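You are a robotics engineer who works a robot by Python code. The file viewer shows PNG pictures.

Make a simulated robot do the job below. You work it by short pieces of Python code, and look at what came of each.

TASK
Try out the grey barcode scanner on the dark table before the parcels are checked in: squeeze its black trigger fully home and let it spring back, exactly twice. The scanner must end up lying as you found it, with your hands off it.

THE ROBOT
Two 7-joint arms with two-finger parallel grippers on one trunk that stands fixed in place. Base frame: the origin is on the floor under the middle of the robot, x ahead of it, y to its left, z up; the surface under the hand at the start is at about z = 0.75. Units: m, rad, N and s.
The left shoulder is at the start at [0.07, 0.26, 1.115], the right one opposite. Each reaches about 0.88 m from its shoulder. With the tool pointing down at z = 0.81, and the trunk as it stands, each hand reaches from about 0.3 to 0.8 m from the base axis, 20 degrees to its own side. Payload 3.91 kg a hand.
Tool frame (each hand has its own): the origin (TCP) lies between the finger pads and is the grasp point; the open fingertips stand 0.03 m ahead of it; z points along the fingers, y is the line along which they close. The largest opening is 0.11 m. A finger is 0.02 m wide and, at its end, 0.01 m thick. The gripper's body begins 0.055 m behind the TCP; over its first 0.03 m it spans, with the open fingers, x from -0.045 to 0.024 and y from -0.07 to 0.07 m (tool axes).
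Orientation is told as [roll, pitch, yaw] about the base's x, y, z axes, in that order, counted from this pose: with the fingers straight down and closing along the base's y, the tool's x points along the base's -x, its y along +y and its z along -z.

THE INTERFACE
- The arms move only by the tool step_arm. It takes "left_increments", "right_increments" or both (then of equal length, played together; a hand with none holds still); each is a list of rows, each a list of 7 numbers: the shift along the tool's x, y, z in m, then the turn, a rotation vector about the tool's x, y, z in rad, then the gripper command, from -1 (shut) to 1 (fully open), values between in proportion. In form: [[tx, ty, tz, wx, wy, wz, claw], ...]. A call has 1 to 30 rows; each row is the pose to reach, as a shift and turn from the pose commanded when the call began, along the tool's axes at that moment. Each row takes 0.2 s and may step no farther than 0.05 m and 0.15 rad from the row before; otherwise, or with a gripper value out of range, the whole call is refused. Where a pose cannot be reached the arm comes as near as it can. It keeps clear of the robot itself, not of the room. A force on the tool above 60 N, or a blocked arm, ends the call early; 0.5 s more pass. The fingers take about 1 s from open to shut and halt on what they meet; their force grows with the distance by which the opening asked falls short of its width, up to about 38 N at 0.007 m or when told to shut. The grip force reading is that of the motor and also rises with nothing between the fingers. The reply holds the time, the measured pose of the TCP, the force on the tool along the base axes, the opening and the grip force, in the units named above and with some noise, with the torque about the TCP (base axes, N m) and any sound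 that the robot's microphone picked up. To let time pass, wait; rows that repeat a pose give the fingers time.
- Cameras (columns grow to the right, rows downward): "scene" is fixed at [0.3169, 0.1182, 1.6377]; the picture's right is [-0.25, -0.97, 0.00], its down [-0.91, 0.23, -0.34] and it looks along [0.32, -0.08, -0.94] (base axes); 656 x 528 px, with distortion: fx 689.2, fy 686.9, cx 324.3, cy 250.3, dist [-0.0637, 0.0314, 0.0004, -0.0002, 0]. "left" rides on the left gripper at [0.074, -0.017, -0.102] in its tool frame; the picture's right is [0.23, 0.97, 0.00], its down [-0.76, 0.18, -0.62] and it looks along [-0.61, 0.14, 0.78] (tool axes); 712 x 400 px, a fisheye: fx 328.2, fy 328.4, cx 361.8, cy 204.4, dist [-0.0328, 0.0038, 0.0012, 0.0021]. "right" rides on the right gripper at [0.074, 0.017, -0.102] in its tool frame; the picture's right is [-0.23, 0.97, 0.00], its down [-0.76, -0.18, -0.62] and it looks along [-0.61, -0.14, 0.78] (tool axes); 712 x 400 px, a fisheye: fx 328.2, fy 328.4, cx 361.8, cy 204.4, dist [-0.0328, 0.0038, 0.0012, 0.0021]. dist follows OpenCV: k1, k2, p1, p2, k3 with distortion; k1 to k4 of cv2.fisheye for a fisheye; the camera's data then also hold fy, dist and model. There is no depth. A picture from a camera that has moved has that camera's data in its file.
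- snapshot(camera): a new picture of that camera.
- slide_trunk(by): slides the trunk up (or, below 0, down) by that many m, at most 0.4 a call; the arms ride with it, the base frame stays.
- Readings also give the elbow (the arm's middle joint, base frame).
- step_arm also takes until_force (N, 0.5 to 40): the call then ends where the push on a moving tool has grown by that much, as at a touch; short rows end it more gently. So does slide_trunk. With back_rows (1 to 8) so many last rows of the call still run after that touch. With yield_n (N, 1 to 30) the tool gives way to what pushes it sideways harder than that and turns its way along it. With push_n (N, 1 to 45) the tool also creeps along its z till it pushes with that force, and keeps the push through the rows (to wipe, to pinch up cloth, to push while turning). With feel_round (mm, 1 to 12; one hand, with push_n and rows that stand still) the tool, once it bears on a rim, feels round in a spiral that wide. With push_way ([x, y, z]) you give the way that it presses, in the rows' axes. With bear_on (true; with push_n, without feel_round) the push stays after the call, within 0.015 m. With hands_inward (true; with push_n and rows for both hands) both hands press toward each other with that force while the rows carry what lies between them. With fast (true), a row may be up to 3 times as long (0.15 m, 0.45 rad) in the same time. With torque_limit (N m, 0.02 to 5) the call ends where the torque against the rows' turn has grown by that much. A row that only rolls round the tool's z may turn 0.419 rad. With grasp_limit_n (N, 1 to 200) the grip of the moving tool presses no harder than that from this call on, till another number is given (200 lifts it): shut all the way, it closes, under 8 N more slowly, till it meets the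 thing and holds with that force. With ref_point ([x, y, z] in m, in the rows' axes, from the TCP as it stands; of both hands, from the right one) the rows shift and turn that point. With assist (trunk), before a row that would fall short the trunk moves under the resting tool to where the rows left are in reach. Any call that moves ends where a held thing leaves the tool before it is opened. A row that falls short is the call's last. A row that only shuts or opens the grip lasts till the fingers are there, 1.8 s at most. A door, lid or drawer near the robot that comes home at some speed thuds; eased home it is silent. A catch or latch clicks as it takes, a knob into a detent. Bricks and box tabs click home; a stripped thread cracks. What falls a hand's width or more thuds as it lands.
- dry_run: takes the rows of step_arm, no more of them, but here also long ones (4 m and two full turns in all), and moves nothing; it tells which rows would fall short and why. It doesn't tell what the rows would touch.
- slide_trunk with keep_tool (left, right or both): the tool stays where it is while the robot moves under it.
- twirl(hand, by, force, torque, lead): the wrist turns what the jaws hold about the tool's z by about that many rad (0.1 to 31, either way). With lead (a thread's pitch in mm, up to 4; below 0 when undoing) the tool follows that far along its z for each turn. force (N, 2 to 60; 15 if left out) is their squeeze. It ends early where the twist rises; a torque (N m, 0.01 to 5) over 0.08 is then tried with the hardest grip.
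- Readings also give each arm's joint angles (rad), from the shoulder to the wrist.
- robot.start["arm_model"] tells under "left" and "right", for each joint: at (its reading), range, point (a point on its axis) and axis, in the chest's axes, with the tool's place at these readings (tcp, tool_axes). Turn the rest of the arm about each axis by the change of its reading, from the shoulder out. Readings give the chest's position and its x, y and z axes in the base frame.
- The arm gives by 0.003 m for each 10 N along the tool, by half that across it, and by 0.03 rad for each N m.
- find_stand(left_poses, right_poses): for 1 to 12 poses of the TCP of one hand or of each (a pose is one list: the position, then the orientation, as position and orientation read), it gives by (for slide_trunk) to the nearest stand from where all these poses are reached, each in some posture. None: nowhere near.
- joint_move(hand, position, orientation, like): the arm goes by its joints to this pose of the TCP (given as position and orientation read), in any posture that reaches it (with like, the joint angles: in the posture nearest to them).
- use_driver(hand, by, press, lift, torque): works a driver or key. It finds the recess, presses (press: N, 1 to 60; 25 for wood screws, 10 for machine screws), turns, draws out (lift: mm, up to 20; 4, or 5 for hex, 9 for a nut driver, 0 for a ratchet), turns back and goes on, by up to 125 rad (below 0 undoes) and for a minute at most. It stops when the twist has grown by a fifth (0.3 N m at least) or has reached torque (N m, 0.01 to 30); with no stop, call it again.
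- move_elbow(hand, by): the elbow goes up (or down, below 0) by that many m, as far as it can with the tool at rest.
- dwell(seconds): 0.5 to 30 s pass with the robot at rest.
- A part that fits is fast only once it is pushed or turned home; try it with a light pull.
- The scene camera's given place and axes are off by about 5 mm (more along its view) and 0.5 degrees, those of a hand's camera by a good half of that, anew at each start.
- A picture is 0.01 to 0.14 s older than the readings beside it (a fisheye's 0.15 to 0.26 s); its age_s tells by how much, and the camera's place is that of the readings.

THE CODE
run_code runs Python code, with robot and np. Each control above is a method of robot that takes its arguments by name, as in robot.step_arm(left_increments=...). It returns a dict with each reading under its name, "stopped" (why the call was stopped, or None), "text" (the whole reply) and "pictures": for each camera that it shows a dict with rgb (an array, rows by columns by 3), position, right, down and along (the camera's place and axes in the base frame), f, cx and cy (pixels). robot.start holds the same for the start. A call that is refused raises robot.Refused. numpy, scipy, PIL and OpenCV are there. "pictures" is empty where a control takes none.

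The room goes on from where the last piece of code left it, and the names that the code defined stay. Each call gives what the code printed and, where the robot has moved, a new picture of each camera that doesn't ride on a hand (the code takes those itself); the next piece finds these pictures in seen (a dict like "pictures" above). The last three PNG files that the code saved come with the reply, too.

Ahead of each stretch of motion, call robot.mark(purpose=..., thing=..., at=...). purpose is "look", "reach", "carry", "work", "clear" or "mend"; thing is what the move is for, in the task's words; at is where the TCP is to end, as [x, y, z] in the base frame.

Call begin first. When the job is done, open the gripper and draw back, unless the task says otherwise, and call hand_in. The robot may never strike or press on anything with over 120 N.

Request:
begin()

```text
The code runs in /workdir/runs/start0.
time: 0.0
left_position: [0.588, 0.2761, 1.0395]
left_orientation: [-0.001, 0.0, -0.001]
left_ft_force: [-0.6, -0.2, -0.5]
left_ft_torque: [-0.01, 0.04, 0.0]
left_width: 0.1099
left_gripper_force: 0.0
left_joint angles: [2.161, 0.431, -2.072, 1.374, -1.459, 0.564, 2.41]
left_elbow: [0.3733, 0.3931, 1.2991]
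right_position: [0.6231, -0.2099, 1.0369]
right_orientation: [0.001, 0.0, -0.001]
right_ft_force: [0.0, 0.0, -0.2]
right_ft_torque: [-0.01, -0.02, -0.02]
right_width: 0.1102
right_gripper_force: 0.1
right_joint angles: [2.103, 0.223, -2.091, 1.134, -1.459, 0.63, 2.379]
right_elbow: [0.4005, -0.32, 1.2913]
trunk travel left (down, up): [-0.625, 0.315]
chest position: [-0.0002, 0.0009, 1.1156]
chest axes: [[1.0, -0.0002, -0.0002], [0.0002, 1.0, 0.0], [0.0002, 0.0, 1.0]]
at 0 s; pictures: scene
```

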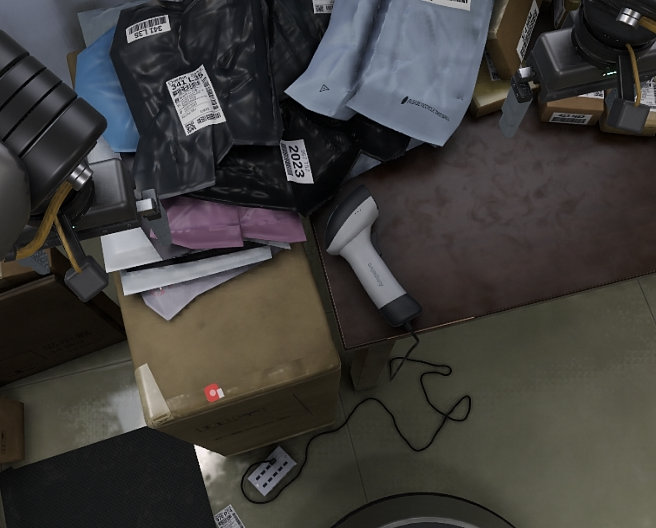

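```python
from PIL import Image
import cv2
print(robot.start.keys())
print(robot.start['arm_model'])
S = {}
for c in ['scene','left','right']:
    r = robot.snapshot(camera=c)
    p = r['pictures'][c]
    S[c]=p
    print(c, {k:v for k,v in p.items() if k!='rgb'})
im = Image.fromarray(S['scene']['rgb']).crop((290,160,470,360)).resize((1080,1200),Image.LANCZOS); im.save('a.png')
Image.fromarray(S['left']['rgb']).resize((1424,800),Image.LANCZOS).save('l.png')
Image.fromarray(S['right']['rgb']).resize((1424,800),Image.LANCZOS).save('r.png')
```

```text
dict_keys(['stopped', 'text', 'time', 'left_position', 'left_orientation', 'left_ft_force', 'left_ft_torque', 'left_width', 'left_gripper_force', 'left_joint angles', 'left_elbow', 'right_position', 'right_orientation', 'right_ft_force', 'right_ft_torque', 'right_width', 'right_gripper_force', 'right_joint angles', 'right_elbow', 'trunk travel left (down, up)', 'chest position', 'chest axes', 'pictures', 'arm_model'])
{'left': {'at': [2.16124, 0.43145, -2.07188, 1.37427, -1.45997, 0.56374, 2.40978], 'range': [[-1.15192, 2.96706], [-0.40143, 2.56563], [-2.56563, 2.56563], [0.03491, 2.51327], [-1.46608, 1.46608], [-2.00713, 2.00713], [-3.00197, 3.00197]], 'point': [[0.0698, 0.1877, 0.0001], [0.0698, 0.2601, 0.0001], [0.1554, 0.3076, 0.0575], [0.373, 0.3936, 0.1855], [0.5569, 0.2487, 0.1807], [0.5877, 0.2764, 0.1151], [0.5878, 0.2763, 0.0601]], 'axis': [[0.0, -1.0, 0.0], [-0.5569, 0.0, 0.8306], [-0.7545, -0.4181, -0.5059], [0.3217, 0.4363, -0.8403], [-0.6283, -0.5656, -0.5342], [-0.6684, 0.7438, -0.0013], [-0.0007, 0.0011, 1.0]], 'slides': [False, False, False, False, False, False, False], 'tcp': [0.5879, 0.2762, -0.0749], 'tool_axes': [[-1.0, -0.0002, -0.0007], [-0.0002, 1.0, -0.0011], [0.0007, -0.0011, -1.0]]}, 'right': {'at':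 [2.10382, 0.22358, -2.09056, 1.13464, -1.45997, 0.62937, 2.37923], 'range': [[-1.15192, 2.96706], [-0.40143, 2.56563], [-2.56563, 2.56563], [0.03491, 2.51327], [-1.46608, 1.46608], [-2.00713, 2.00713], [-3.00197, 3.00197]], 'point': [[0.0698, -0.1878, 0.0001], [0.0698, -0.2602, 0.0001], [0.1651, -0.2854, 0.0563], [0.4005, -0.3178, 0.1774], [0.5889, -0.1789, 0.1749], [0.6219, -0.2104, 0.1122], [0.6219, -0.2104, 0.0572]], 'axis': [[0.0, -1.0, 0.0], [0.5084, 0.0, -0.8611], [0.8397, -0.2217, 0.4957], [-0.3464, 0.4843, 0.8034], [0.5844, -0.5585, 0.5887], [0.691, 0.7229, -0.0001], [0.0, -0.0002, -1.0]], 'slides': [False, False, False, False, False, False, False], 'tcp': [0.6219, -0.2104, -0.0778], 'tool_axes': [[-1.0, 0.0004, 0.0], [0.0004, 1.0, -0.0002], [0.0, -0.0002, -1.0]]}}
scene {'position': array([0.3169, 0.1182, 1.6377]), 'right': array([-0.2472, -0.969 ,  0.    ]), 'down': array([-0.913 ,  0.2329, -0.335 ]), 'along': array([ 0.3246, -0.0828, -0.9422]), 'f': 689.2, 'cx': 324.3, 'cy': 250.3, 'fy': 686.9, 'dist': array([-0.0637,  0.0314,  0.0004, -0.0002,  0.    ]), 'model': 'radial', 'age_s': 0.044}
left {'position': array([0.5157, 0.2598, 1.1414]), 'right': array([-0.228 ,  0.9736, -0.0014]), 'down': array([0.761 , 0.1791, 0.6235]), 'along': array([ 0.6074,  0.1411, -0.7817]), 'f': 328.2, 'cx': 361.8, 'cy': 204.4, 'fy': 328.4, 'dist': array([-0.0328,  0.0038,  0.0012,  0.0021]), 'model': 'fisheye', 'age_s': 0.219}
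right {'position': array([ 0.5497, -0.1926,  1.1405]), 'right': array([ 0.2291,  0.9734, -0.001 ]), 'down': array([ 0.7619, -0.1787,  0.6226]), 'along': array([ 0.6059, -0.1433, -0.7825]), 'f': 328.2, 'cx': 361.8, 'cy': 204.4, 'fy': 328.4, 'dist': array([-0.0328,  0.0038,  0.0012,  0.0021]), 'model': 'fisheye', 'age_s': 0.25}
at 0 s; pictures: a.png, l.png, r.png
```

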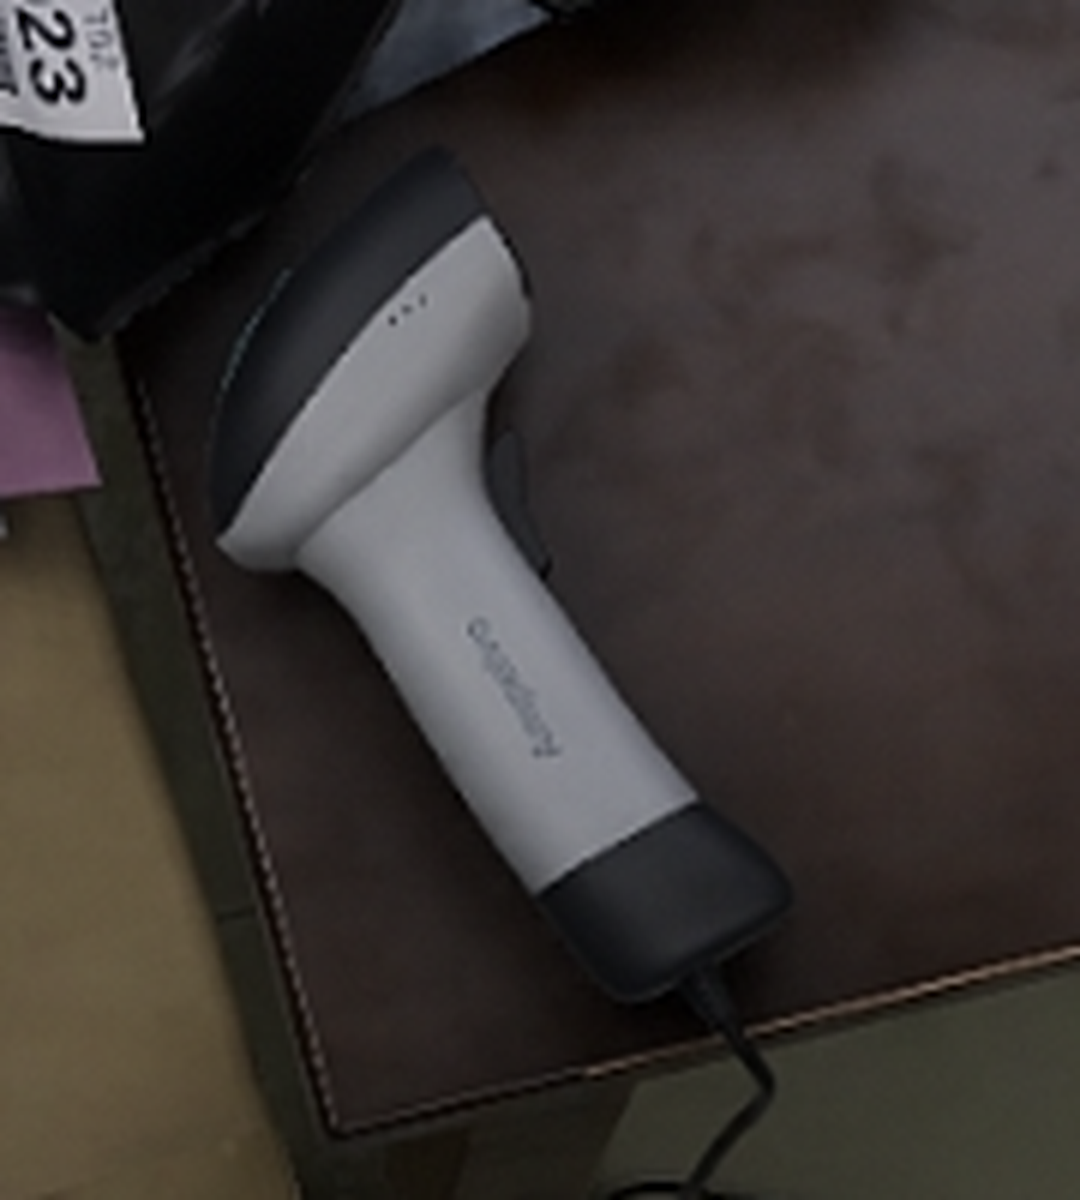

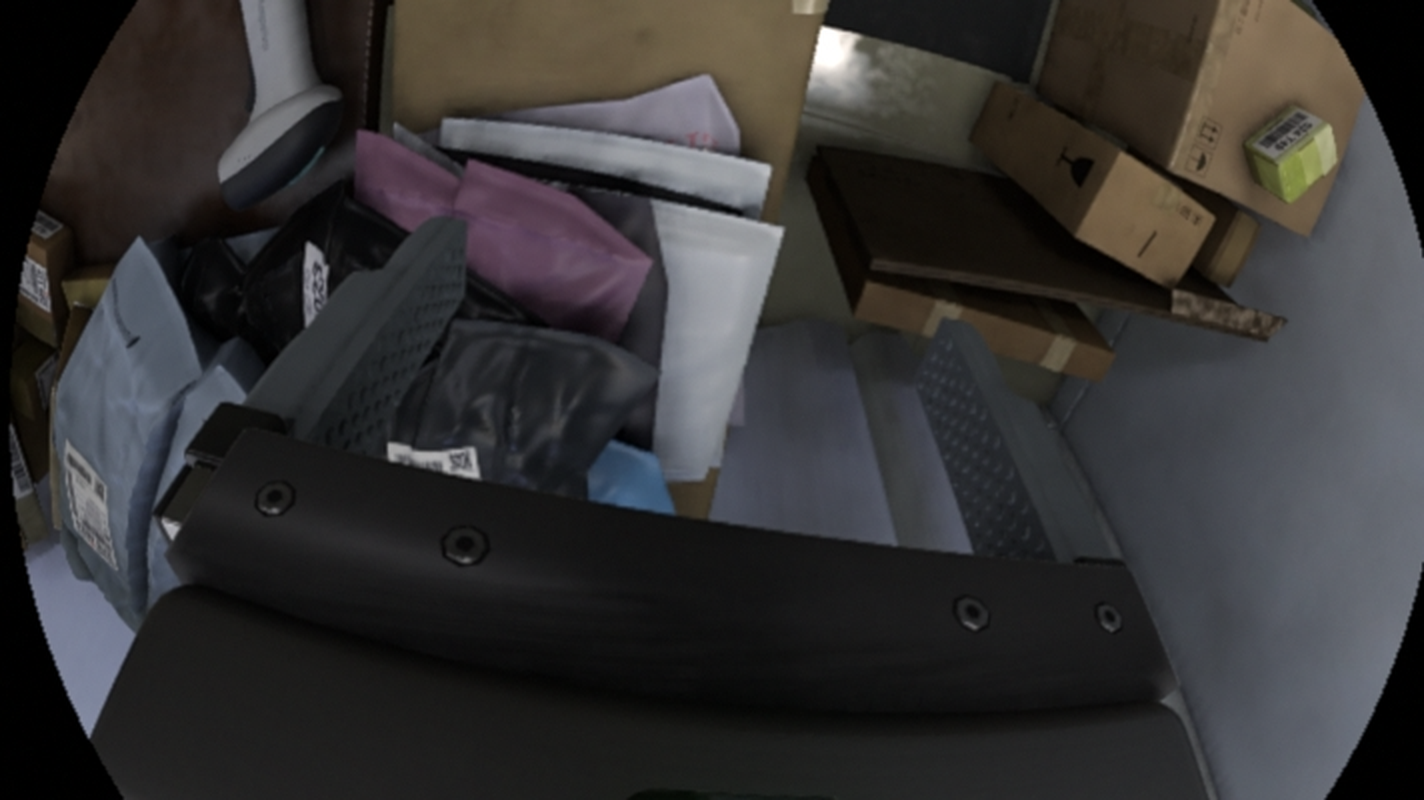

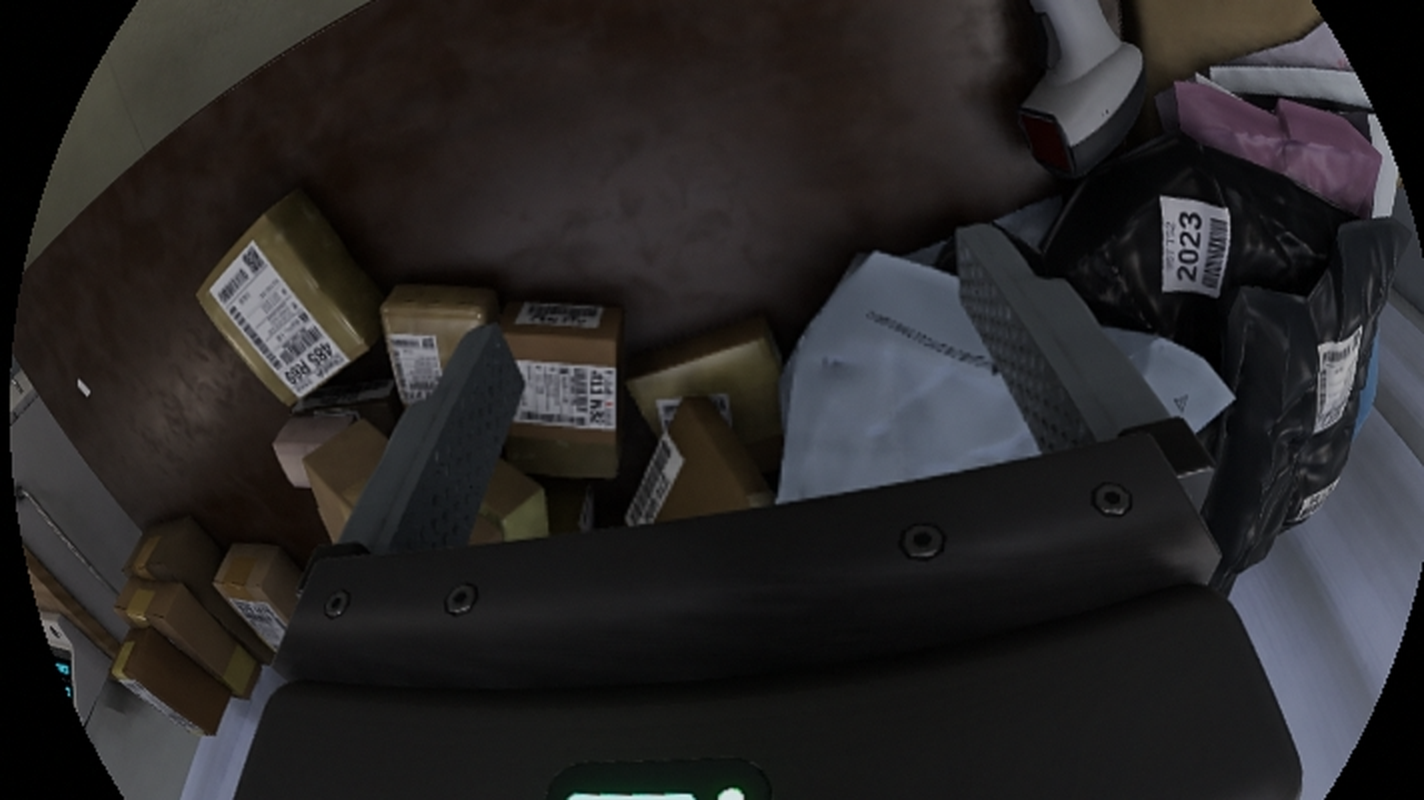

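```python
def ray(p,u,v):
    K=np.array([[p['f'],0,p['cx']],[0,p['fy'],p['cy']],[0,0,1.]])
    pt=np.array([[[u,v]]],float)
    if p['model']=='fisheye':
        xy=cv2.fisheye.undistortPoints(pt,K,np.array(p['dist'],float))[0,0]
    else:
        xy=cv2.undistortPoints(pt,K,np.array(p['dist'],float))[0,0]
    d=xy[0]*np.array(p['right'])+xy[1]*np.array(p['down'])+np.array(p['along'])
    return np.array(p['position']),d/np.linalg.norm(d)
def onz(p,u,v,z):
    o,d=ray(p,u,v); return o+d*(z-o[2])/d[2]
def proj(p,X):
    X=np.atleast_2d(X).astype(float)-np.array(p['position'])
    C=np.stack([X@p['right'],X@p['down'],X@p['along']],1)
    K=np.array([[p['f'],0,p['cx']],[0,p['fy'],p['cy']],[0,0,1.]])
    if p['model']=='fisheye':
        uv,_=cv2.fisheye.projectPoints(C[:,None,:],np.zeros(3),np.zeros(3),K,np.array(p['dist'],float))
    else:
        uv,_=cv2.projectPoints(C[:,None,:],np.zeros(3),np.zeros(3),K,np.array(p['dist'],float))
    return uv[:,0,:]
def tri(obs):
    A=np.zeros((3,3));b=np.zeros(3);rs=[]
    for p,u,v in obs:
        o,d=ray(p,u,v);M=np.eye(3)-np.outer(d,d);A+=M;b+=M@o;rs.append((o,d))
    X=np.linalg.solve(A,b)
    return X,[np.linalg.norm(np.cross(X-o,d)) for o,d in rs]
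def crop(p,box,s,name,gamma=0.6,grid=10):
    from PIL import ImageDraw
    a=(255*(p['rgb']/255.)**gamma).astype(np.uint8)
    im=Image.fromarray(a).crop(box).resize(((box[2]-box[0])*s,(box[3]-box[1])*s),Image.BICUBIC)
    d=ImageDraw.Draw(im)
    for x in range((box[0]//grid+1)*grid,box[2],grid):
        X=(x-box[0]+0.5)*s; d.line([X,0,X,8],fill='yellow'); d.text((X-8,10),str(x),fill='yellow')
    for y in range((box[1]//grid+1)*grid,box[3],grid):
        Y=(y-box[1]+0.5)*s; d.line([0,Y,8,Y],fill='yellow'); d.text((10,Y-5),str(y),fill='yellow')
    im.save(name); return im
def avg(c,n=6):
    ps=[robot.snapshot(camera=c)['pictures'][c] for i in range(n)]
    p=dict(ps[-1]); p['rgb']=np.mean([q['rgb'].astype(float) for q in ps],0)
    p['position']=np.mean([q['position'] for q in ps],0)
    return p
S={c:avg(c) for c in ['scene','left','right']}
crop(S['scene'],(305,175,435,345),7,'a.png')
crop(S['left'],(90,0,210,120),8,'l.png')
crop(S['right'],(490,0,600,110),8,'r.png')
```

```text
at 0 s; pictures: a.png, l.png, r.png
```

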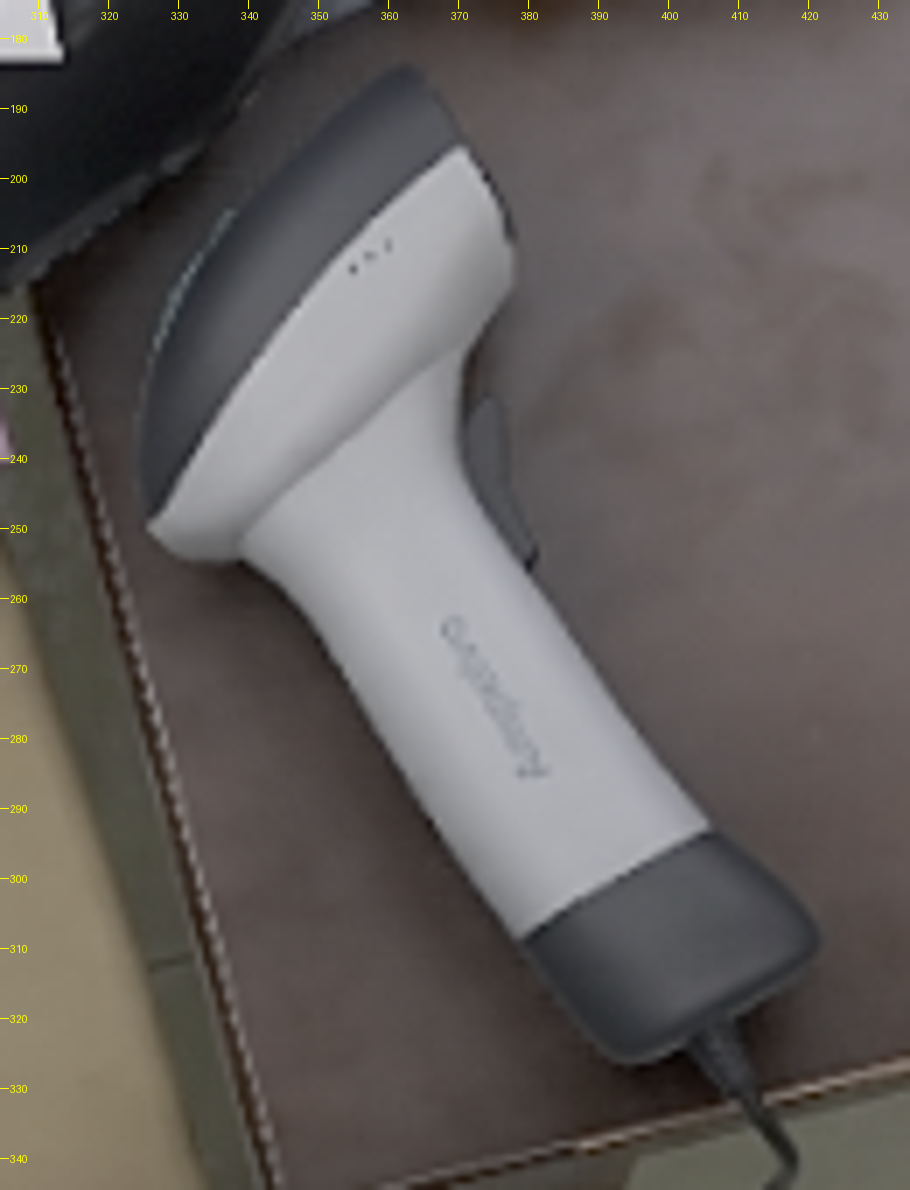

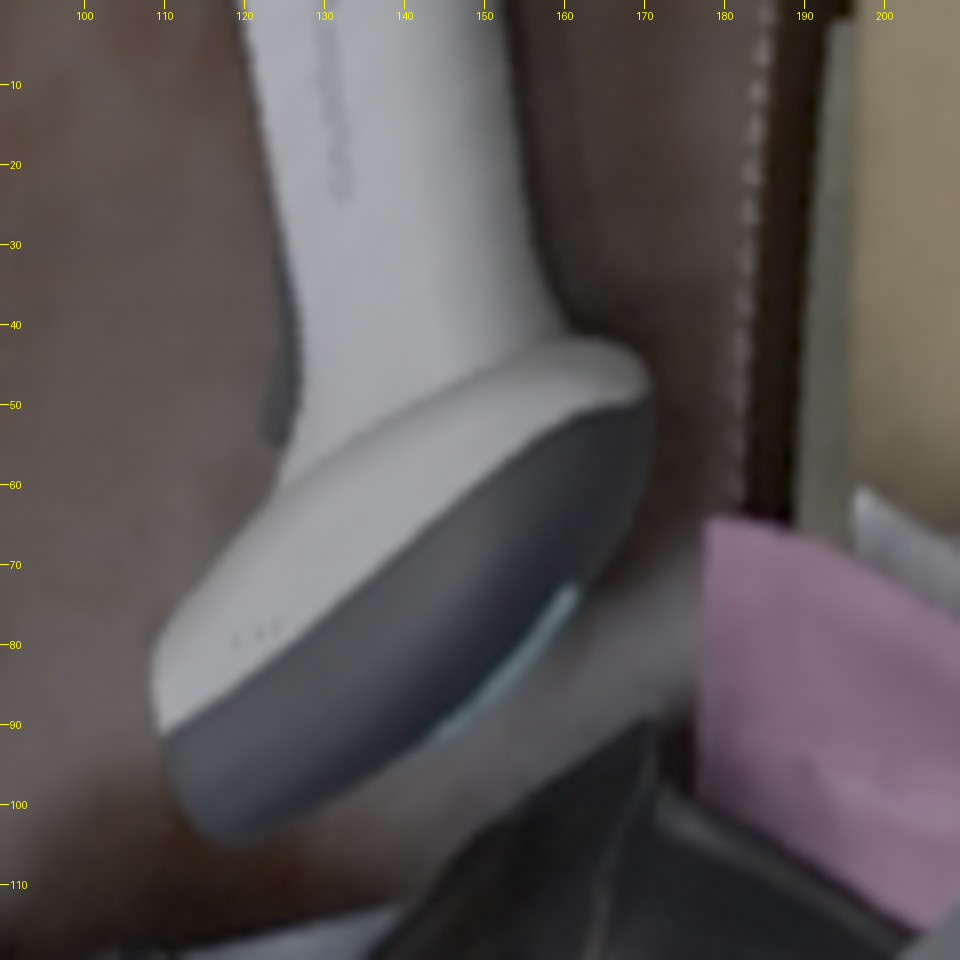

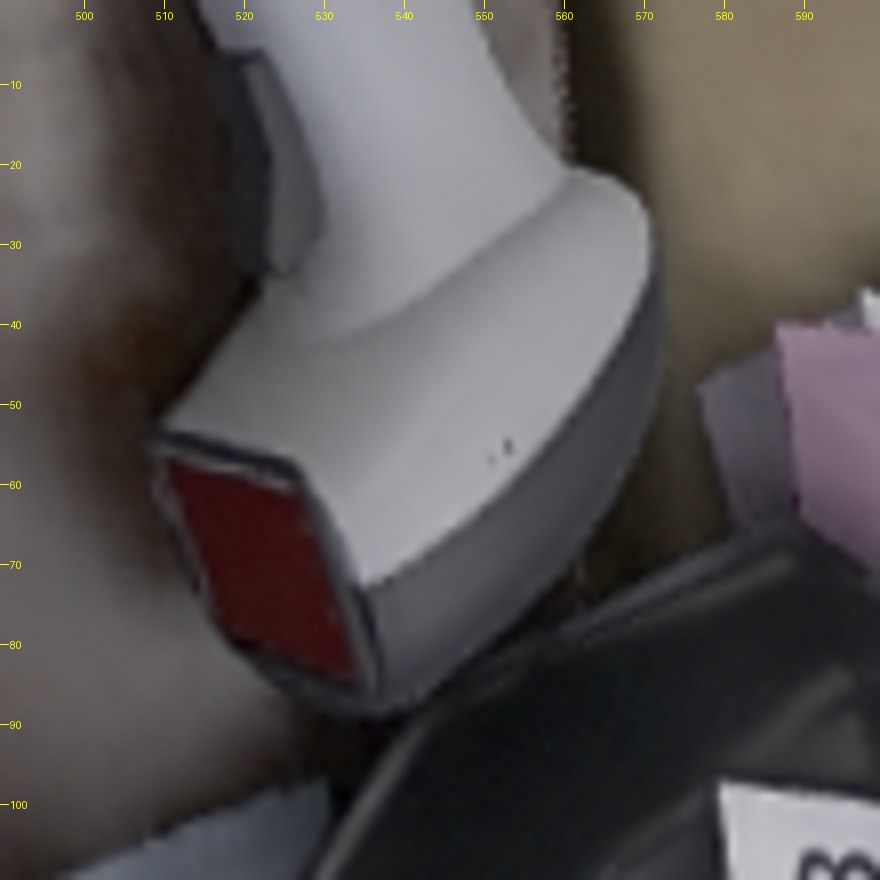

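```python
np.set_printoptions(precision=4,suppress=True)
s,l,r=S['scene'],S['left'],S['right']
print('white corner',tri([(s,370.3,195.5),(l,109.8,91.3),(r,534.5,72.5)]))
print('dot1',tri([(s,354.8,212.8),(l,124.3,77.5),(r,553,55.3)]))
print('dot3',tri([(s,360,209.6),(l,119.2,79.7)]))
print('trig top',tri([(s,374.5,231.3),(l,123.5,55),(r,524.5,33.5)]))
print('trig bot',tri([(s,380.5,255),(r,521,6)]))
print('o',tri([(s,369,264),(l,132,23)]))
print('rear',tri([(s,325.7,249.7),(l,170.5,49)]))
print('label corner', tri([(s,313.4,183),(r,579.5,97)]))
for z in (0.75,):
    for n,uv in dict(corner=(345.5,349),edge=(310,216),edge2=(655,270)).items(): print(n,onz(s,*uv,z))
for z in (0.77,0.78):
  for n,uv in dict(tt=(375,231.5),tm=(377.5,243),tb=(381.3,254),back1=(345,257.5),back2=(351,266),back3=(364,289),back4=(379,308.5),front2=(390,270),front4=(406,292.5),rear=(325.7,249.7),butt=(407,320),nose=(362.5,183.5)).items(): print(z,n,onz(s,*uv,z))
```

```text
white corner (array([ 0.6597, -0.0296,  0.822 ]), [np.float64(0.0031335504657736654), np.float64(0.000571524219096965), np.float64(0.0025737282755678844)])
dot1 (array([ 0.6416, -0.0037,  0.8199]), [np.float64(0.0028193732739581158), np.float64(0.00029047193955003466), np.float64(0.002851124467989631)])
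dot3 (array([ 0.6431, -0.0121,  0.8198]), [np.float64(0.001573763480094709), np.float64(0.001573763480094808)])
trig top (array([ 0.6208, -0.0257,  0.7926]), [np.float64(0.003255999714715123), np.float64(0.0002702065098714596), np.float64(0.0032361761901107612)])
trig bot (array([ 0.5884, -0.025 ,  0.7888]), [np.float64(0.003434486408206341), np.float64(0.0034344864082064865)])
o (array([ 0.5761, -0.0073,  0.7957]), [np.float64(0.0015170056834195548), np.float64(0.00151700568341966)])
rear (array([0.6159, 0.0401, 0.7732]), [np.float64(0.0007718732228621737), np.float64(0.0007718732228621119)])
label corner (array([0.6956, 0.0369, 0.82  ]), [np.float64(0.0025302704116116556), np.float64(0.002530270411611486)])
corner [0.4833 0.0473 0.75  ]
edge [0.6769 0.0469 0.75  ]
edge2 [ 0.4828 -0.3923  0.75  ]
0.77 tt [ 0.6251 -0.0311  0.77  ]
0.77 tm [ 0.6083 -0.0298  0.77  ]
0.77 tb [ 0.5919 -0.0305  0.77  ]
0.77 back1 [0.5991 0.0178 0.77  ]
0.77 back2 [0.5856 0.0131 0.77  ]
0.77 back3 [0.5506 0.0049 0.77  ]
0.77 back4 [ 0.5203 -0.007   0.77  ]
0.77 front2 [ 0.5674 -0.0355  0.77  ]
0.77 front4 [ 0.5324 -0.0472  0.77  ]
0.77 rear [0.6162 0.0399 0.77  ]
0.77 butt [ 0.4965 -0.0379  0.77  ]
0.77 nose [ 0.6982 -0.0337  0.77  ]
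0.78 tt [ 0.6216 -0.0293  0.78  ]
0.78 tm [ 0.6049 -0.0281  0.78  ]
0.78 tb [ 0.5888 -0.0287  0.78  ]
0.78 back1 [0.5959 0.0189 0.78  ]
0.78 back2 [0.5825 0.0143 0.78  ]
0.78 back3 [0.5479 0.0062 0.78  ]
0.78 back4 [ 0.518  -0.0055  0.78  ]
0.78 front2 [ 0.5645 -0.0337  0.78  ]
0.78 front4 [ 0.5299 -0.0452  0.78  ]
0.78 rear [0.6127 0.0408 0.78  ]
0.78 butt [ 0.4945 -0.0361  0.78  ]
0.78 nose [ 0.6939 -0.0319  0.78  ]
at 0 s; pictures: none, as the robot has not moved
```

```python
from scipy.spatial.transform import Rotation as Rot
R0=np.diag([-1.,1,-1])
def Rof(rpy): return Rot.from_euler('xyz',rpy).as_matrix()@R0
cmd={'p':np.array(robot.start['right_position'],float),'R':Rof(robot.start['right_orientation']),'w':0.11}
def claw(w): return float(np.clip(w/0.055-1,-1,1))
def rows_to(p,rpy,w,n,ease=True):
    p=np.array(p,float);R=Rof(rpy)
    dp=cmd['R'].T@(p-cmd['p']); rv=Rot.from_matrix(cmd['R'].T@R).as_rotvec()
    rows=[]
    for i in range(1,n+1):
        t=i/n; a=t*t*(3-2*t) if ease else t
        rows.append([*map(float,dp*a),*map(float,rv*a),claw(cmd['w']+(w-cmd['w'])*t)])
    return rows
def show(o):
    print({k:o[k] for k in ['time','stopped','right_position','right_orientation','right_ft_force','right_ft_torque','right_width','right_gripper_force']})
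def go(p,rpy,w,n,**kw):
    o=robot.step_arm(right_increments=rows_to(p,rpy,w,n),**kw)
    if o['stopped'] is None: cmd.update(p=np.array(p,float),R=Rof(rpy),w=w)
    else: cmd.update(p=np.array(o['right_position']),R=Rof(o['right_orientation']),w=w)
    print(o['text']); return o
print(robot.dry_run(right_increments=rows_to([0.598,-0.005,0.787],[0,0,0.27],0.075,10))['text'])
P1=[0.605,-0.065,0.915]
print(robot.dry_run(right_increments=rows_to(P1,[0,0,0.2],0.085,9))['text'])
```

```text
every row is in reach
every row is in reach
at 0 s; pictures: scene
```

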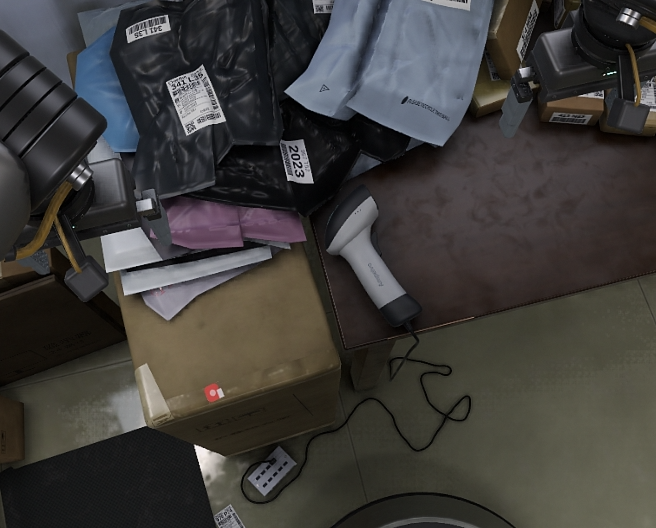

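```python
robot.mark(purpose='reach',thing='barcode scanner trigger',at=[0.598,-0.005,0.787])
o=go(P1,[0,0,0.2],0.085,8)
V1=avg('right')
Image.fromarray(V1['rgb'].astype(np.uint8)).resize((1424,800),Image.LANCZOS).save('r.png')
c=proj(V1,[0.605,-0.015,0.785])[0].astype(int);print(c)
crop(V1,(c[0]-90,max(0,c[1]-90),c[0]+90,c[1]+90),6,'a.png')
```

```text
time: 2.1
left_position: [0.5882, 0.2761, 1.0394]
left_orientation: [-0.001, 0.0, -0.001]
left_ft_force: [0.1, -0.1, 0.6]
left_ft_torque: [0.0, -0.04, 0.02]
left_width: 0.1099
left_gripper_force: 0.1
left_joint angles: [2.161, 0.431, -2.072, 1.374, -1.459, 0.564, 2.409]
left_elbow: [0.373, 0.3924, 1.2992]
right_position: [0.6039, -0.0652, 0.9154]
right_orientation: [-0.004, 0.001, 0.203]
right_ft_force: [-0.6, 0.1, -0.5]
right_ft_torque: [-0.03, 0.02, -0.02]
right_width: 0.0849
right_gripper_force: 0.0
right_joint angles: [1.941, -0.012, -2.129, 1.227, -1.161, 0.532, 2.613]
right_elbow: [0.431, -0.2305, 1.2365]
right joints allow a turn about the tool's z of: [0.524, -5.934]
trunk travel left (down, up): [-0.625, 0.315]
chest position: [-0.0002, 0.0009, 1.116]
chest axes: [[1.0, -0.0001, -0.0002], [0.0001, 1.0, 0.0], [0.0002, 0.0, 1.0]]
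[429  89]
at 2 s; pictures: scene, r.png, a.png
```

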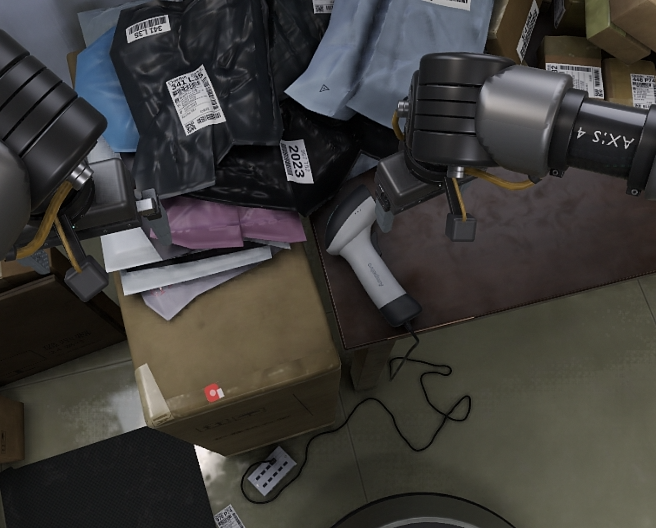

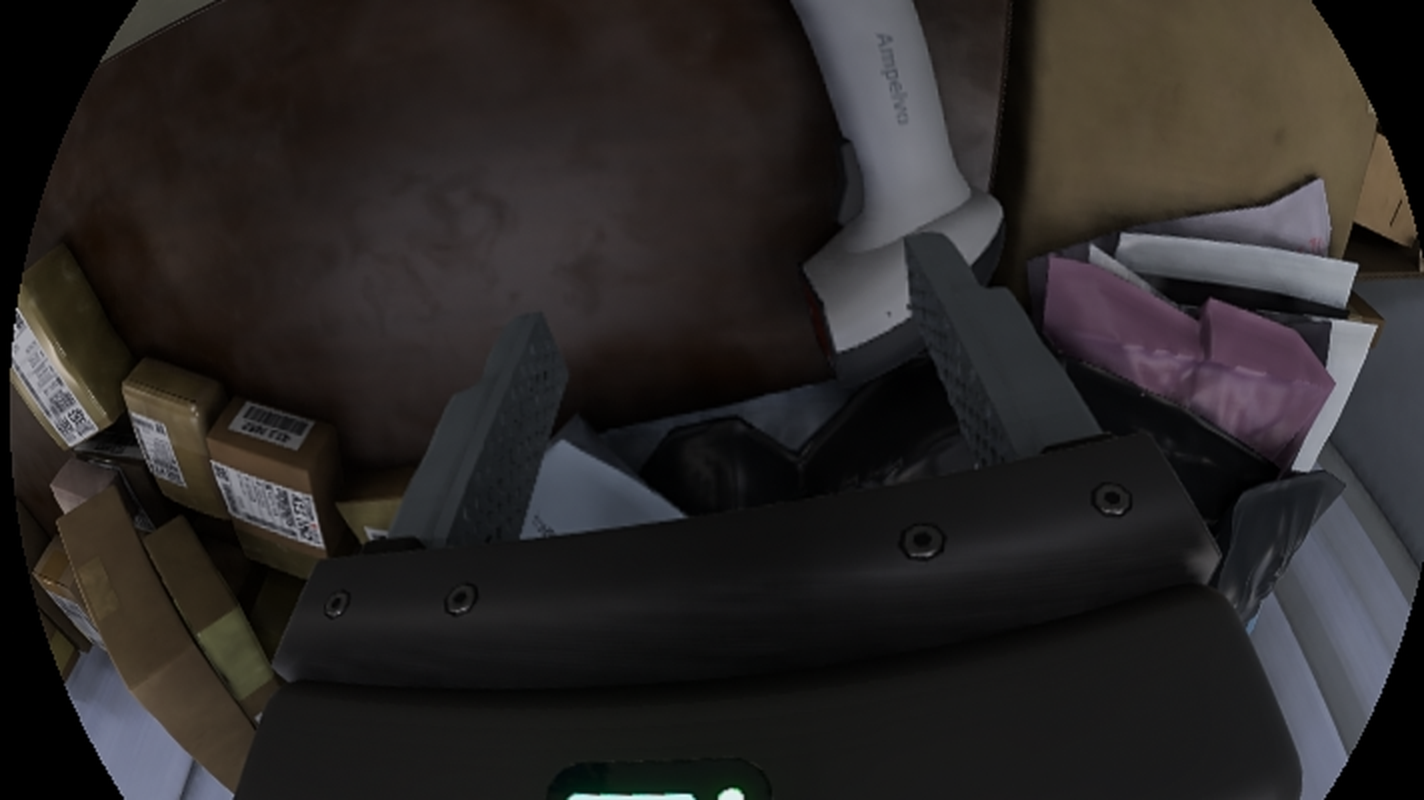

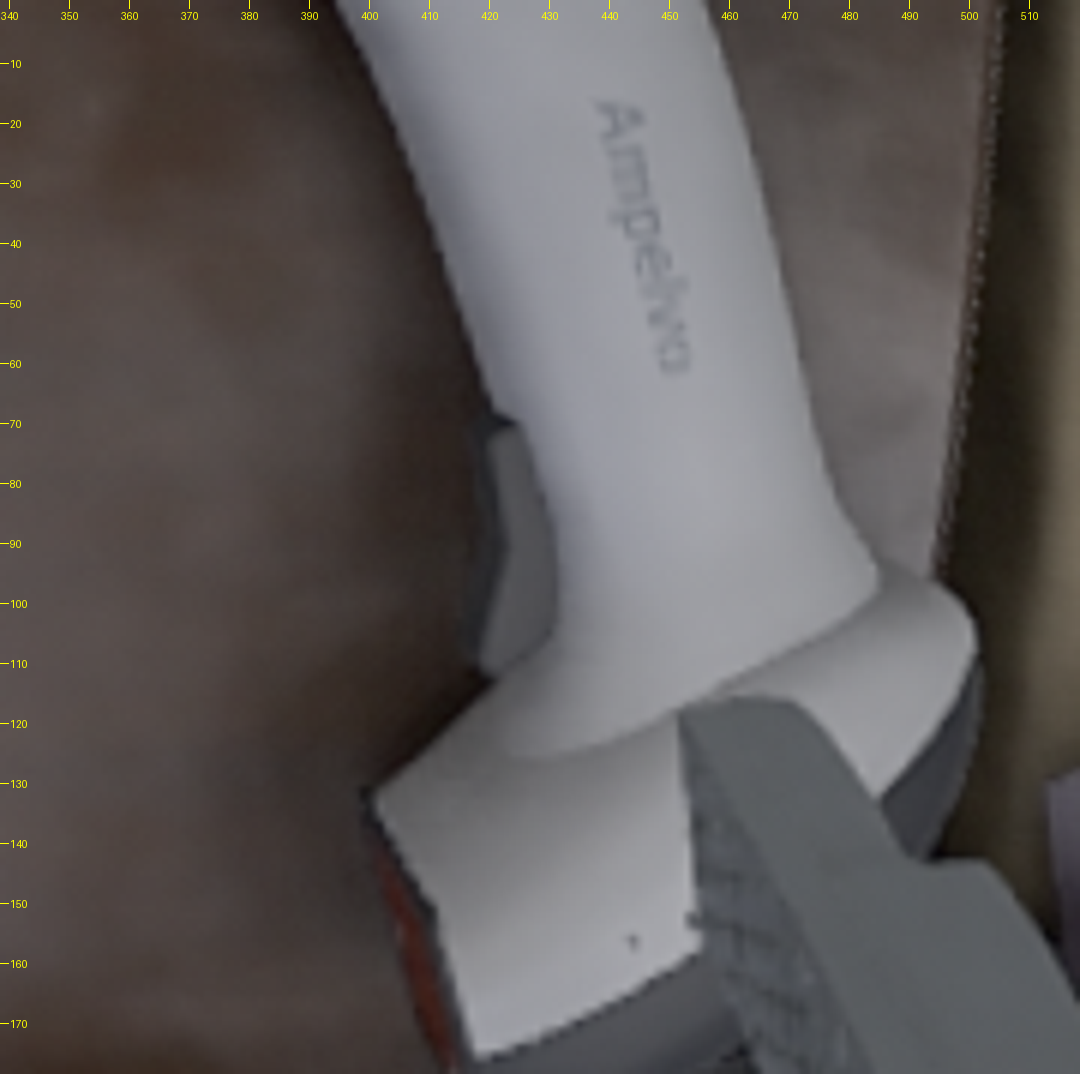

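```python
def T(n,obs):
    X,e=tri(obs); print(n,X,np.round(e,4)); return X
T('white corner',[(V1,417.5,176),(r,534.5,72.5)])
T('white corner',[(V1,417.5,176),(r,534.5,72.5),(l,109.8,91.3)])
T('dot3',[(V1,444,156.3),(l,119.2,79.7)])
T('trig top',[(V1,419,111),(r,523.5,33.5)])
T('trig bot',[(V1,420,71.5),(r,520.5,6.8)])
T('trig mid',[(V1,422.5,90),(r,523.5,20)])
T('win low',[(V1,399,131),(r,508.5,53.5)])
T('win up',[(V1,410.5,151),(r,526.5,57.5)])
T('o',[(V1,451,59),(l,132,23)])
T('o',[(V1,451,59),(s,369,264)])
T('A',[(V1,442,18),(s,380.5,284.5)])
crop(V1,(405,60,445,120),16,'a.png',gamma=0.45,grid=5)
crop(r,(505,0,545,45),20,'r.png',gamma=0.45,grid=5)
# table edge
for z in (0.74,0.75,0.76):
    print(z,onz(V1,504,5,z),onz(V1,494,90,z),onz(r,560,10,z),onz(l,184,15,z),onz(l,182,55,z),onz(s,330,281,z))
```

```text
white corner [ 0.6655 -0.024   0.8117] [0.0007 0.0007]
white corner [ 0.6602 -0.028   0.8221] [0.0027 0.0023 0.0011]
dot3 [ 0.6421 -0.009   0.8233] [0.0012 0.0012]
trig top [ 0.6255 -0.0206  0.7806] [0.0011 0.0011]
trig bot [ 0.5925 -0.0218  0.7821] [0.001 0.001]
trig mid [ 0.6089 -0.0183  0.7788] [0.0014 0.0014]
win low [ 0.6553 -0.0329  0.7562] [0.0016 0.0016]
win up [ 0.6497 -0.0289  0.8015] [0.001 0.001]
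o [ 0.5767 -0.0043  0.8004] [0.0001 0.0001]
o [ 0.5741 -0.0055  0.8033] [0.0019 0.0019]
A [ 0.546  -0.0124  0.7981] [0.0025 0.0025]
0.74 [0.5353 0.0573 0.74  ] [0.6169 0.0561 0.74  ] [0.6032 0.0604 0.74  ] [0.577  0.0389 0.74  ] [0.6337 0.0395 0.74  ] [0.5811 0.0428 0.74  ]
0.75 [0.535 0.053 0.75 ] [0.6137 0.0518 0.75  ] [0.6019 0.0541 0.75  ] [0.5754 0.0444 0.75  ] [0.6307 0.045  0.75  ] [0.5782 0.0436 0.75  ]
0.76 [0.5348 0.0486 0.76  ] [0.6105 0.0475 0.76  ] [0.6006 0.0477 0.76  ] [0.5739 0.0499 0.76  ] [0.6278 0.0505 0.76  ] [0.5753 0.0445 0.76  ]
at 2 s; pictures: a.png, r.png
```

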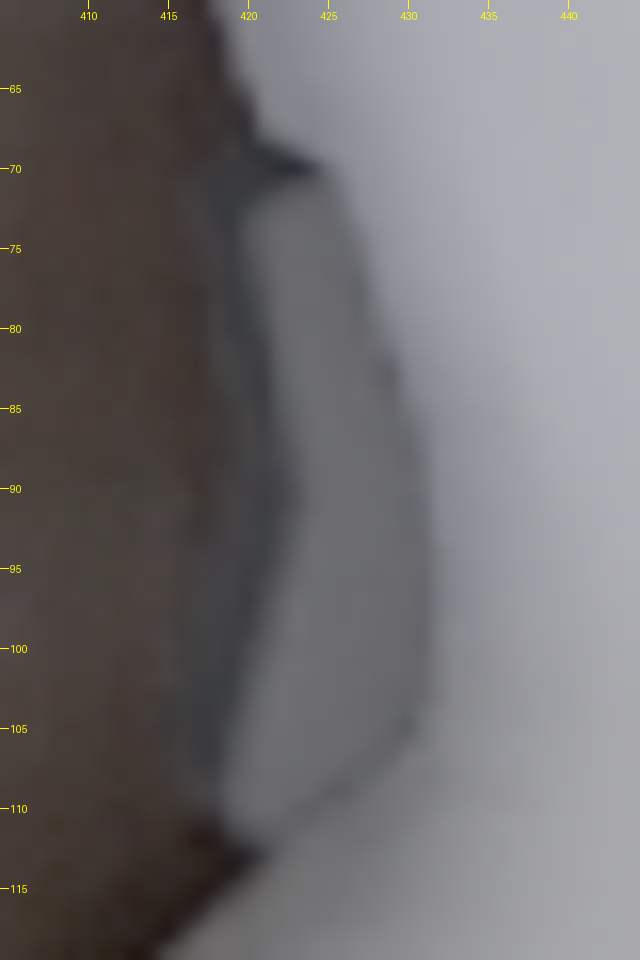

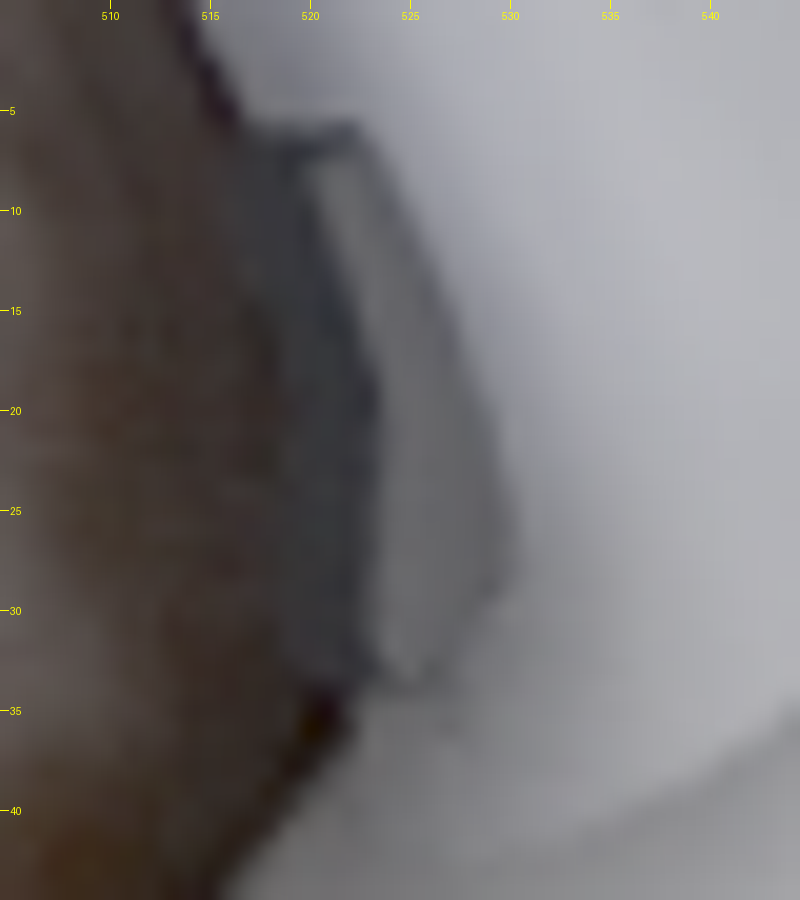

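```python
for n,uv in dict(b0=(457,3),b1=(466,35),b2=(473,65),b3=(478,83),b4=(484,94),f0=(397,5),f1=(410,35),f2=(419,64),tb=(416.5,71),tm=(418,88),tt=(415.5,108)).items(): print(n,onz(V1,*uv,0.78))
P2=[0.597,-0.001,0.852]
o=go(P2,[0,0,0.28],0.072,5)
V2=avg('right')
Image.fromarray(V2['rgb'].astype(np.uint8)).resize((1424,800),Image.LANCZOS).save('r.png')
c=proj(V2,[0.6,-0.0,0.785])[0].astype(int);print(c)
crop(V2,(c[0]-120,max(0,c[1]-110),c[0]+120,c[1]+110),5,'a.png')
```

```text
b0 [0.5375 0.0035 0.78  ]
b1 [0.5615 0.0116 0.78  ]
b2 [0.5848 0.0189 0.78  ]
b3 [0.5992 0.0246 0.78  ]
b4 [0.6081 0.0308 0.78  ]
f0 [ 0.5417 -0.0392  0.78  ]
f1 [ 0.5641 -0.0299  0.78  ]
f2 [ 0.5863 -0.0228  0.78  ]
tb [ 0.5919 -0.0245  0.78  ]
tm [ 0.6055 -0.0228  0.78  ]
tt [ 0.6222 -0.024   0.78  ]
time: 3.6
left_position: [0.5883, 0.2759, 1.0395]
left_orientation: [-0.001, 0.0, -0.001]
left_ft_force: [-0.1, -0.4, 0.8]
left_ft_torque: [0.0, -0.01, -0.05]
left_width: 0.1099
left_gripper_force: 0.1
left_joint angles: [2.164, 0.429, -2.073, 1.37, -1.463, 0.567, 2.405]
left_elbow: [0.3712, 0.3929, 1.2998]
right_position: [0.5966, -0.0021, 0.8518]
right_orientation: [-0.002, -0.004, 0.277]
right_ft_force: [-0.4, -1.2, -0.4]
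right_ft_torque: [-0.03, -0.01, -0.02]
right_width: 0.0719
right_gripper_force: 0.0
right_joint angles: [1.803, -0.159, -2.119, 1.082, -1.143, 0.468, 2.574]
right_elbow: [0.4345, -0.175, 1.1837]
right joints allow a turn about the tool's z of: [0.524, -5.934]
trunk travel left (down, up): [-0.625, 0.315]
chest position: [0.0005, -0.0004, 1.1125]
chest axes: [[1.0, -0.0001, -0.0003], [0.0001, 1.0, 0.0002], [0.0003, -0.0002, 1.0]]
[364 128]
at 4 s; pictures: scene, r.png, a.png
```

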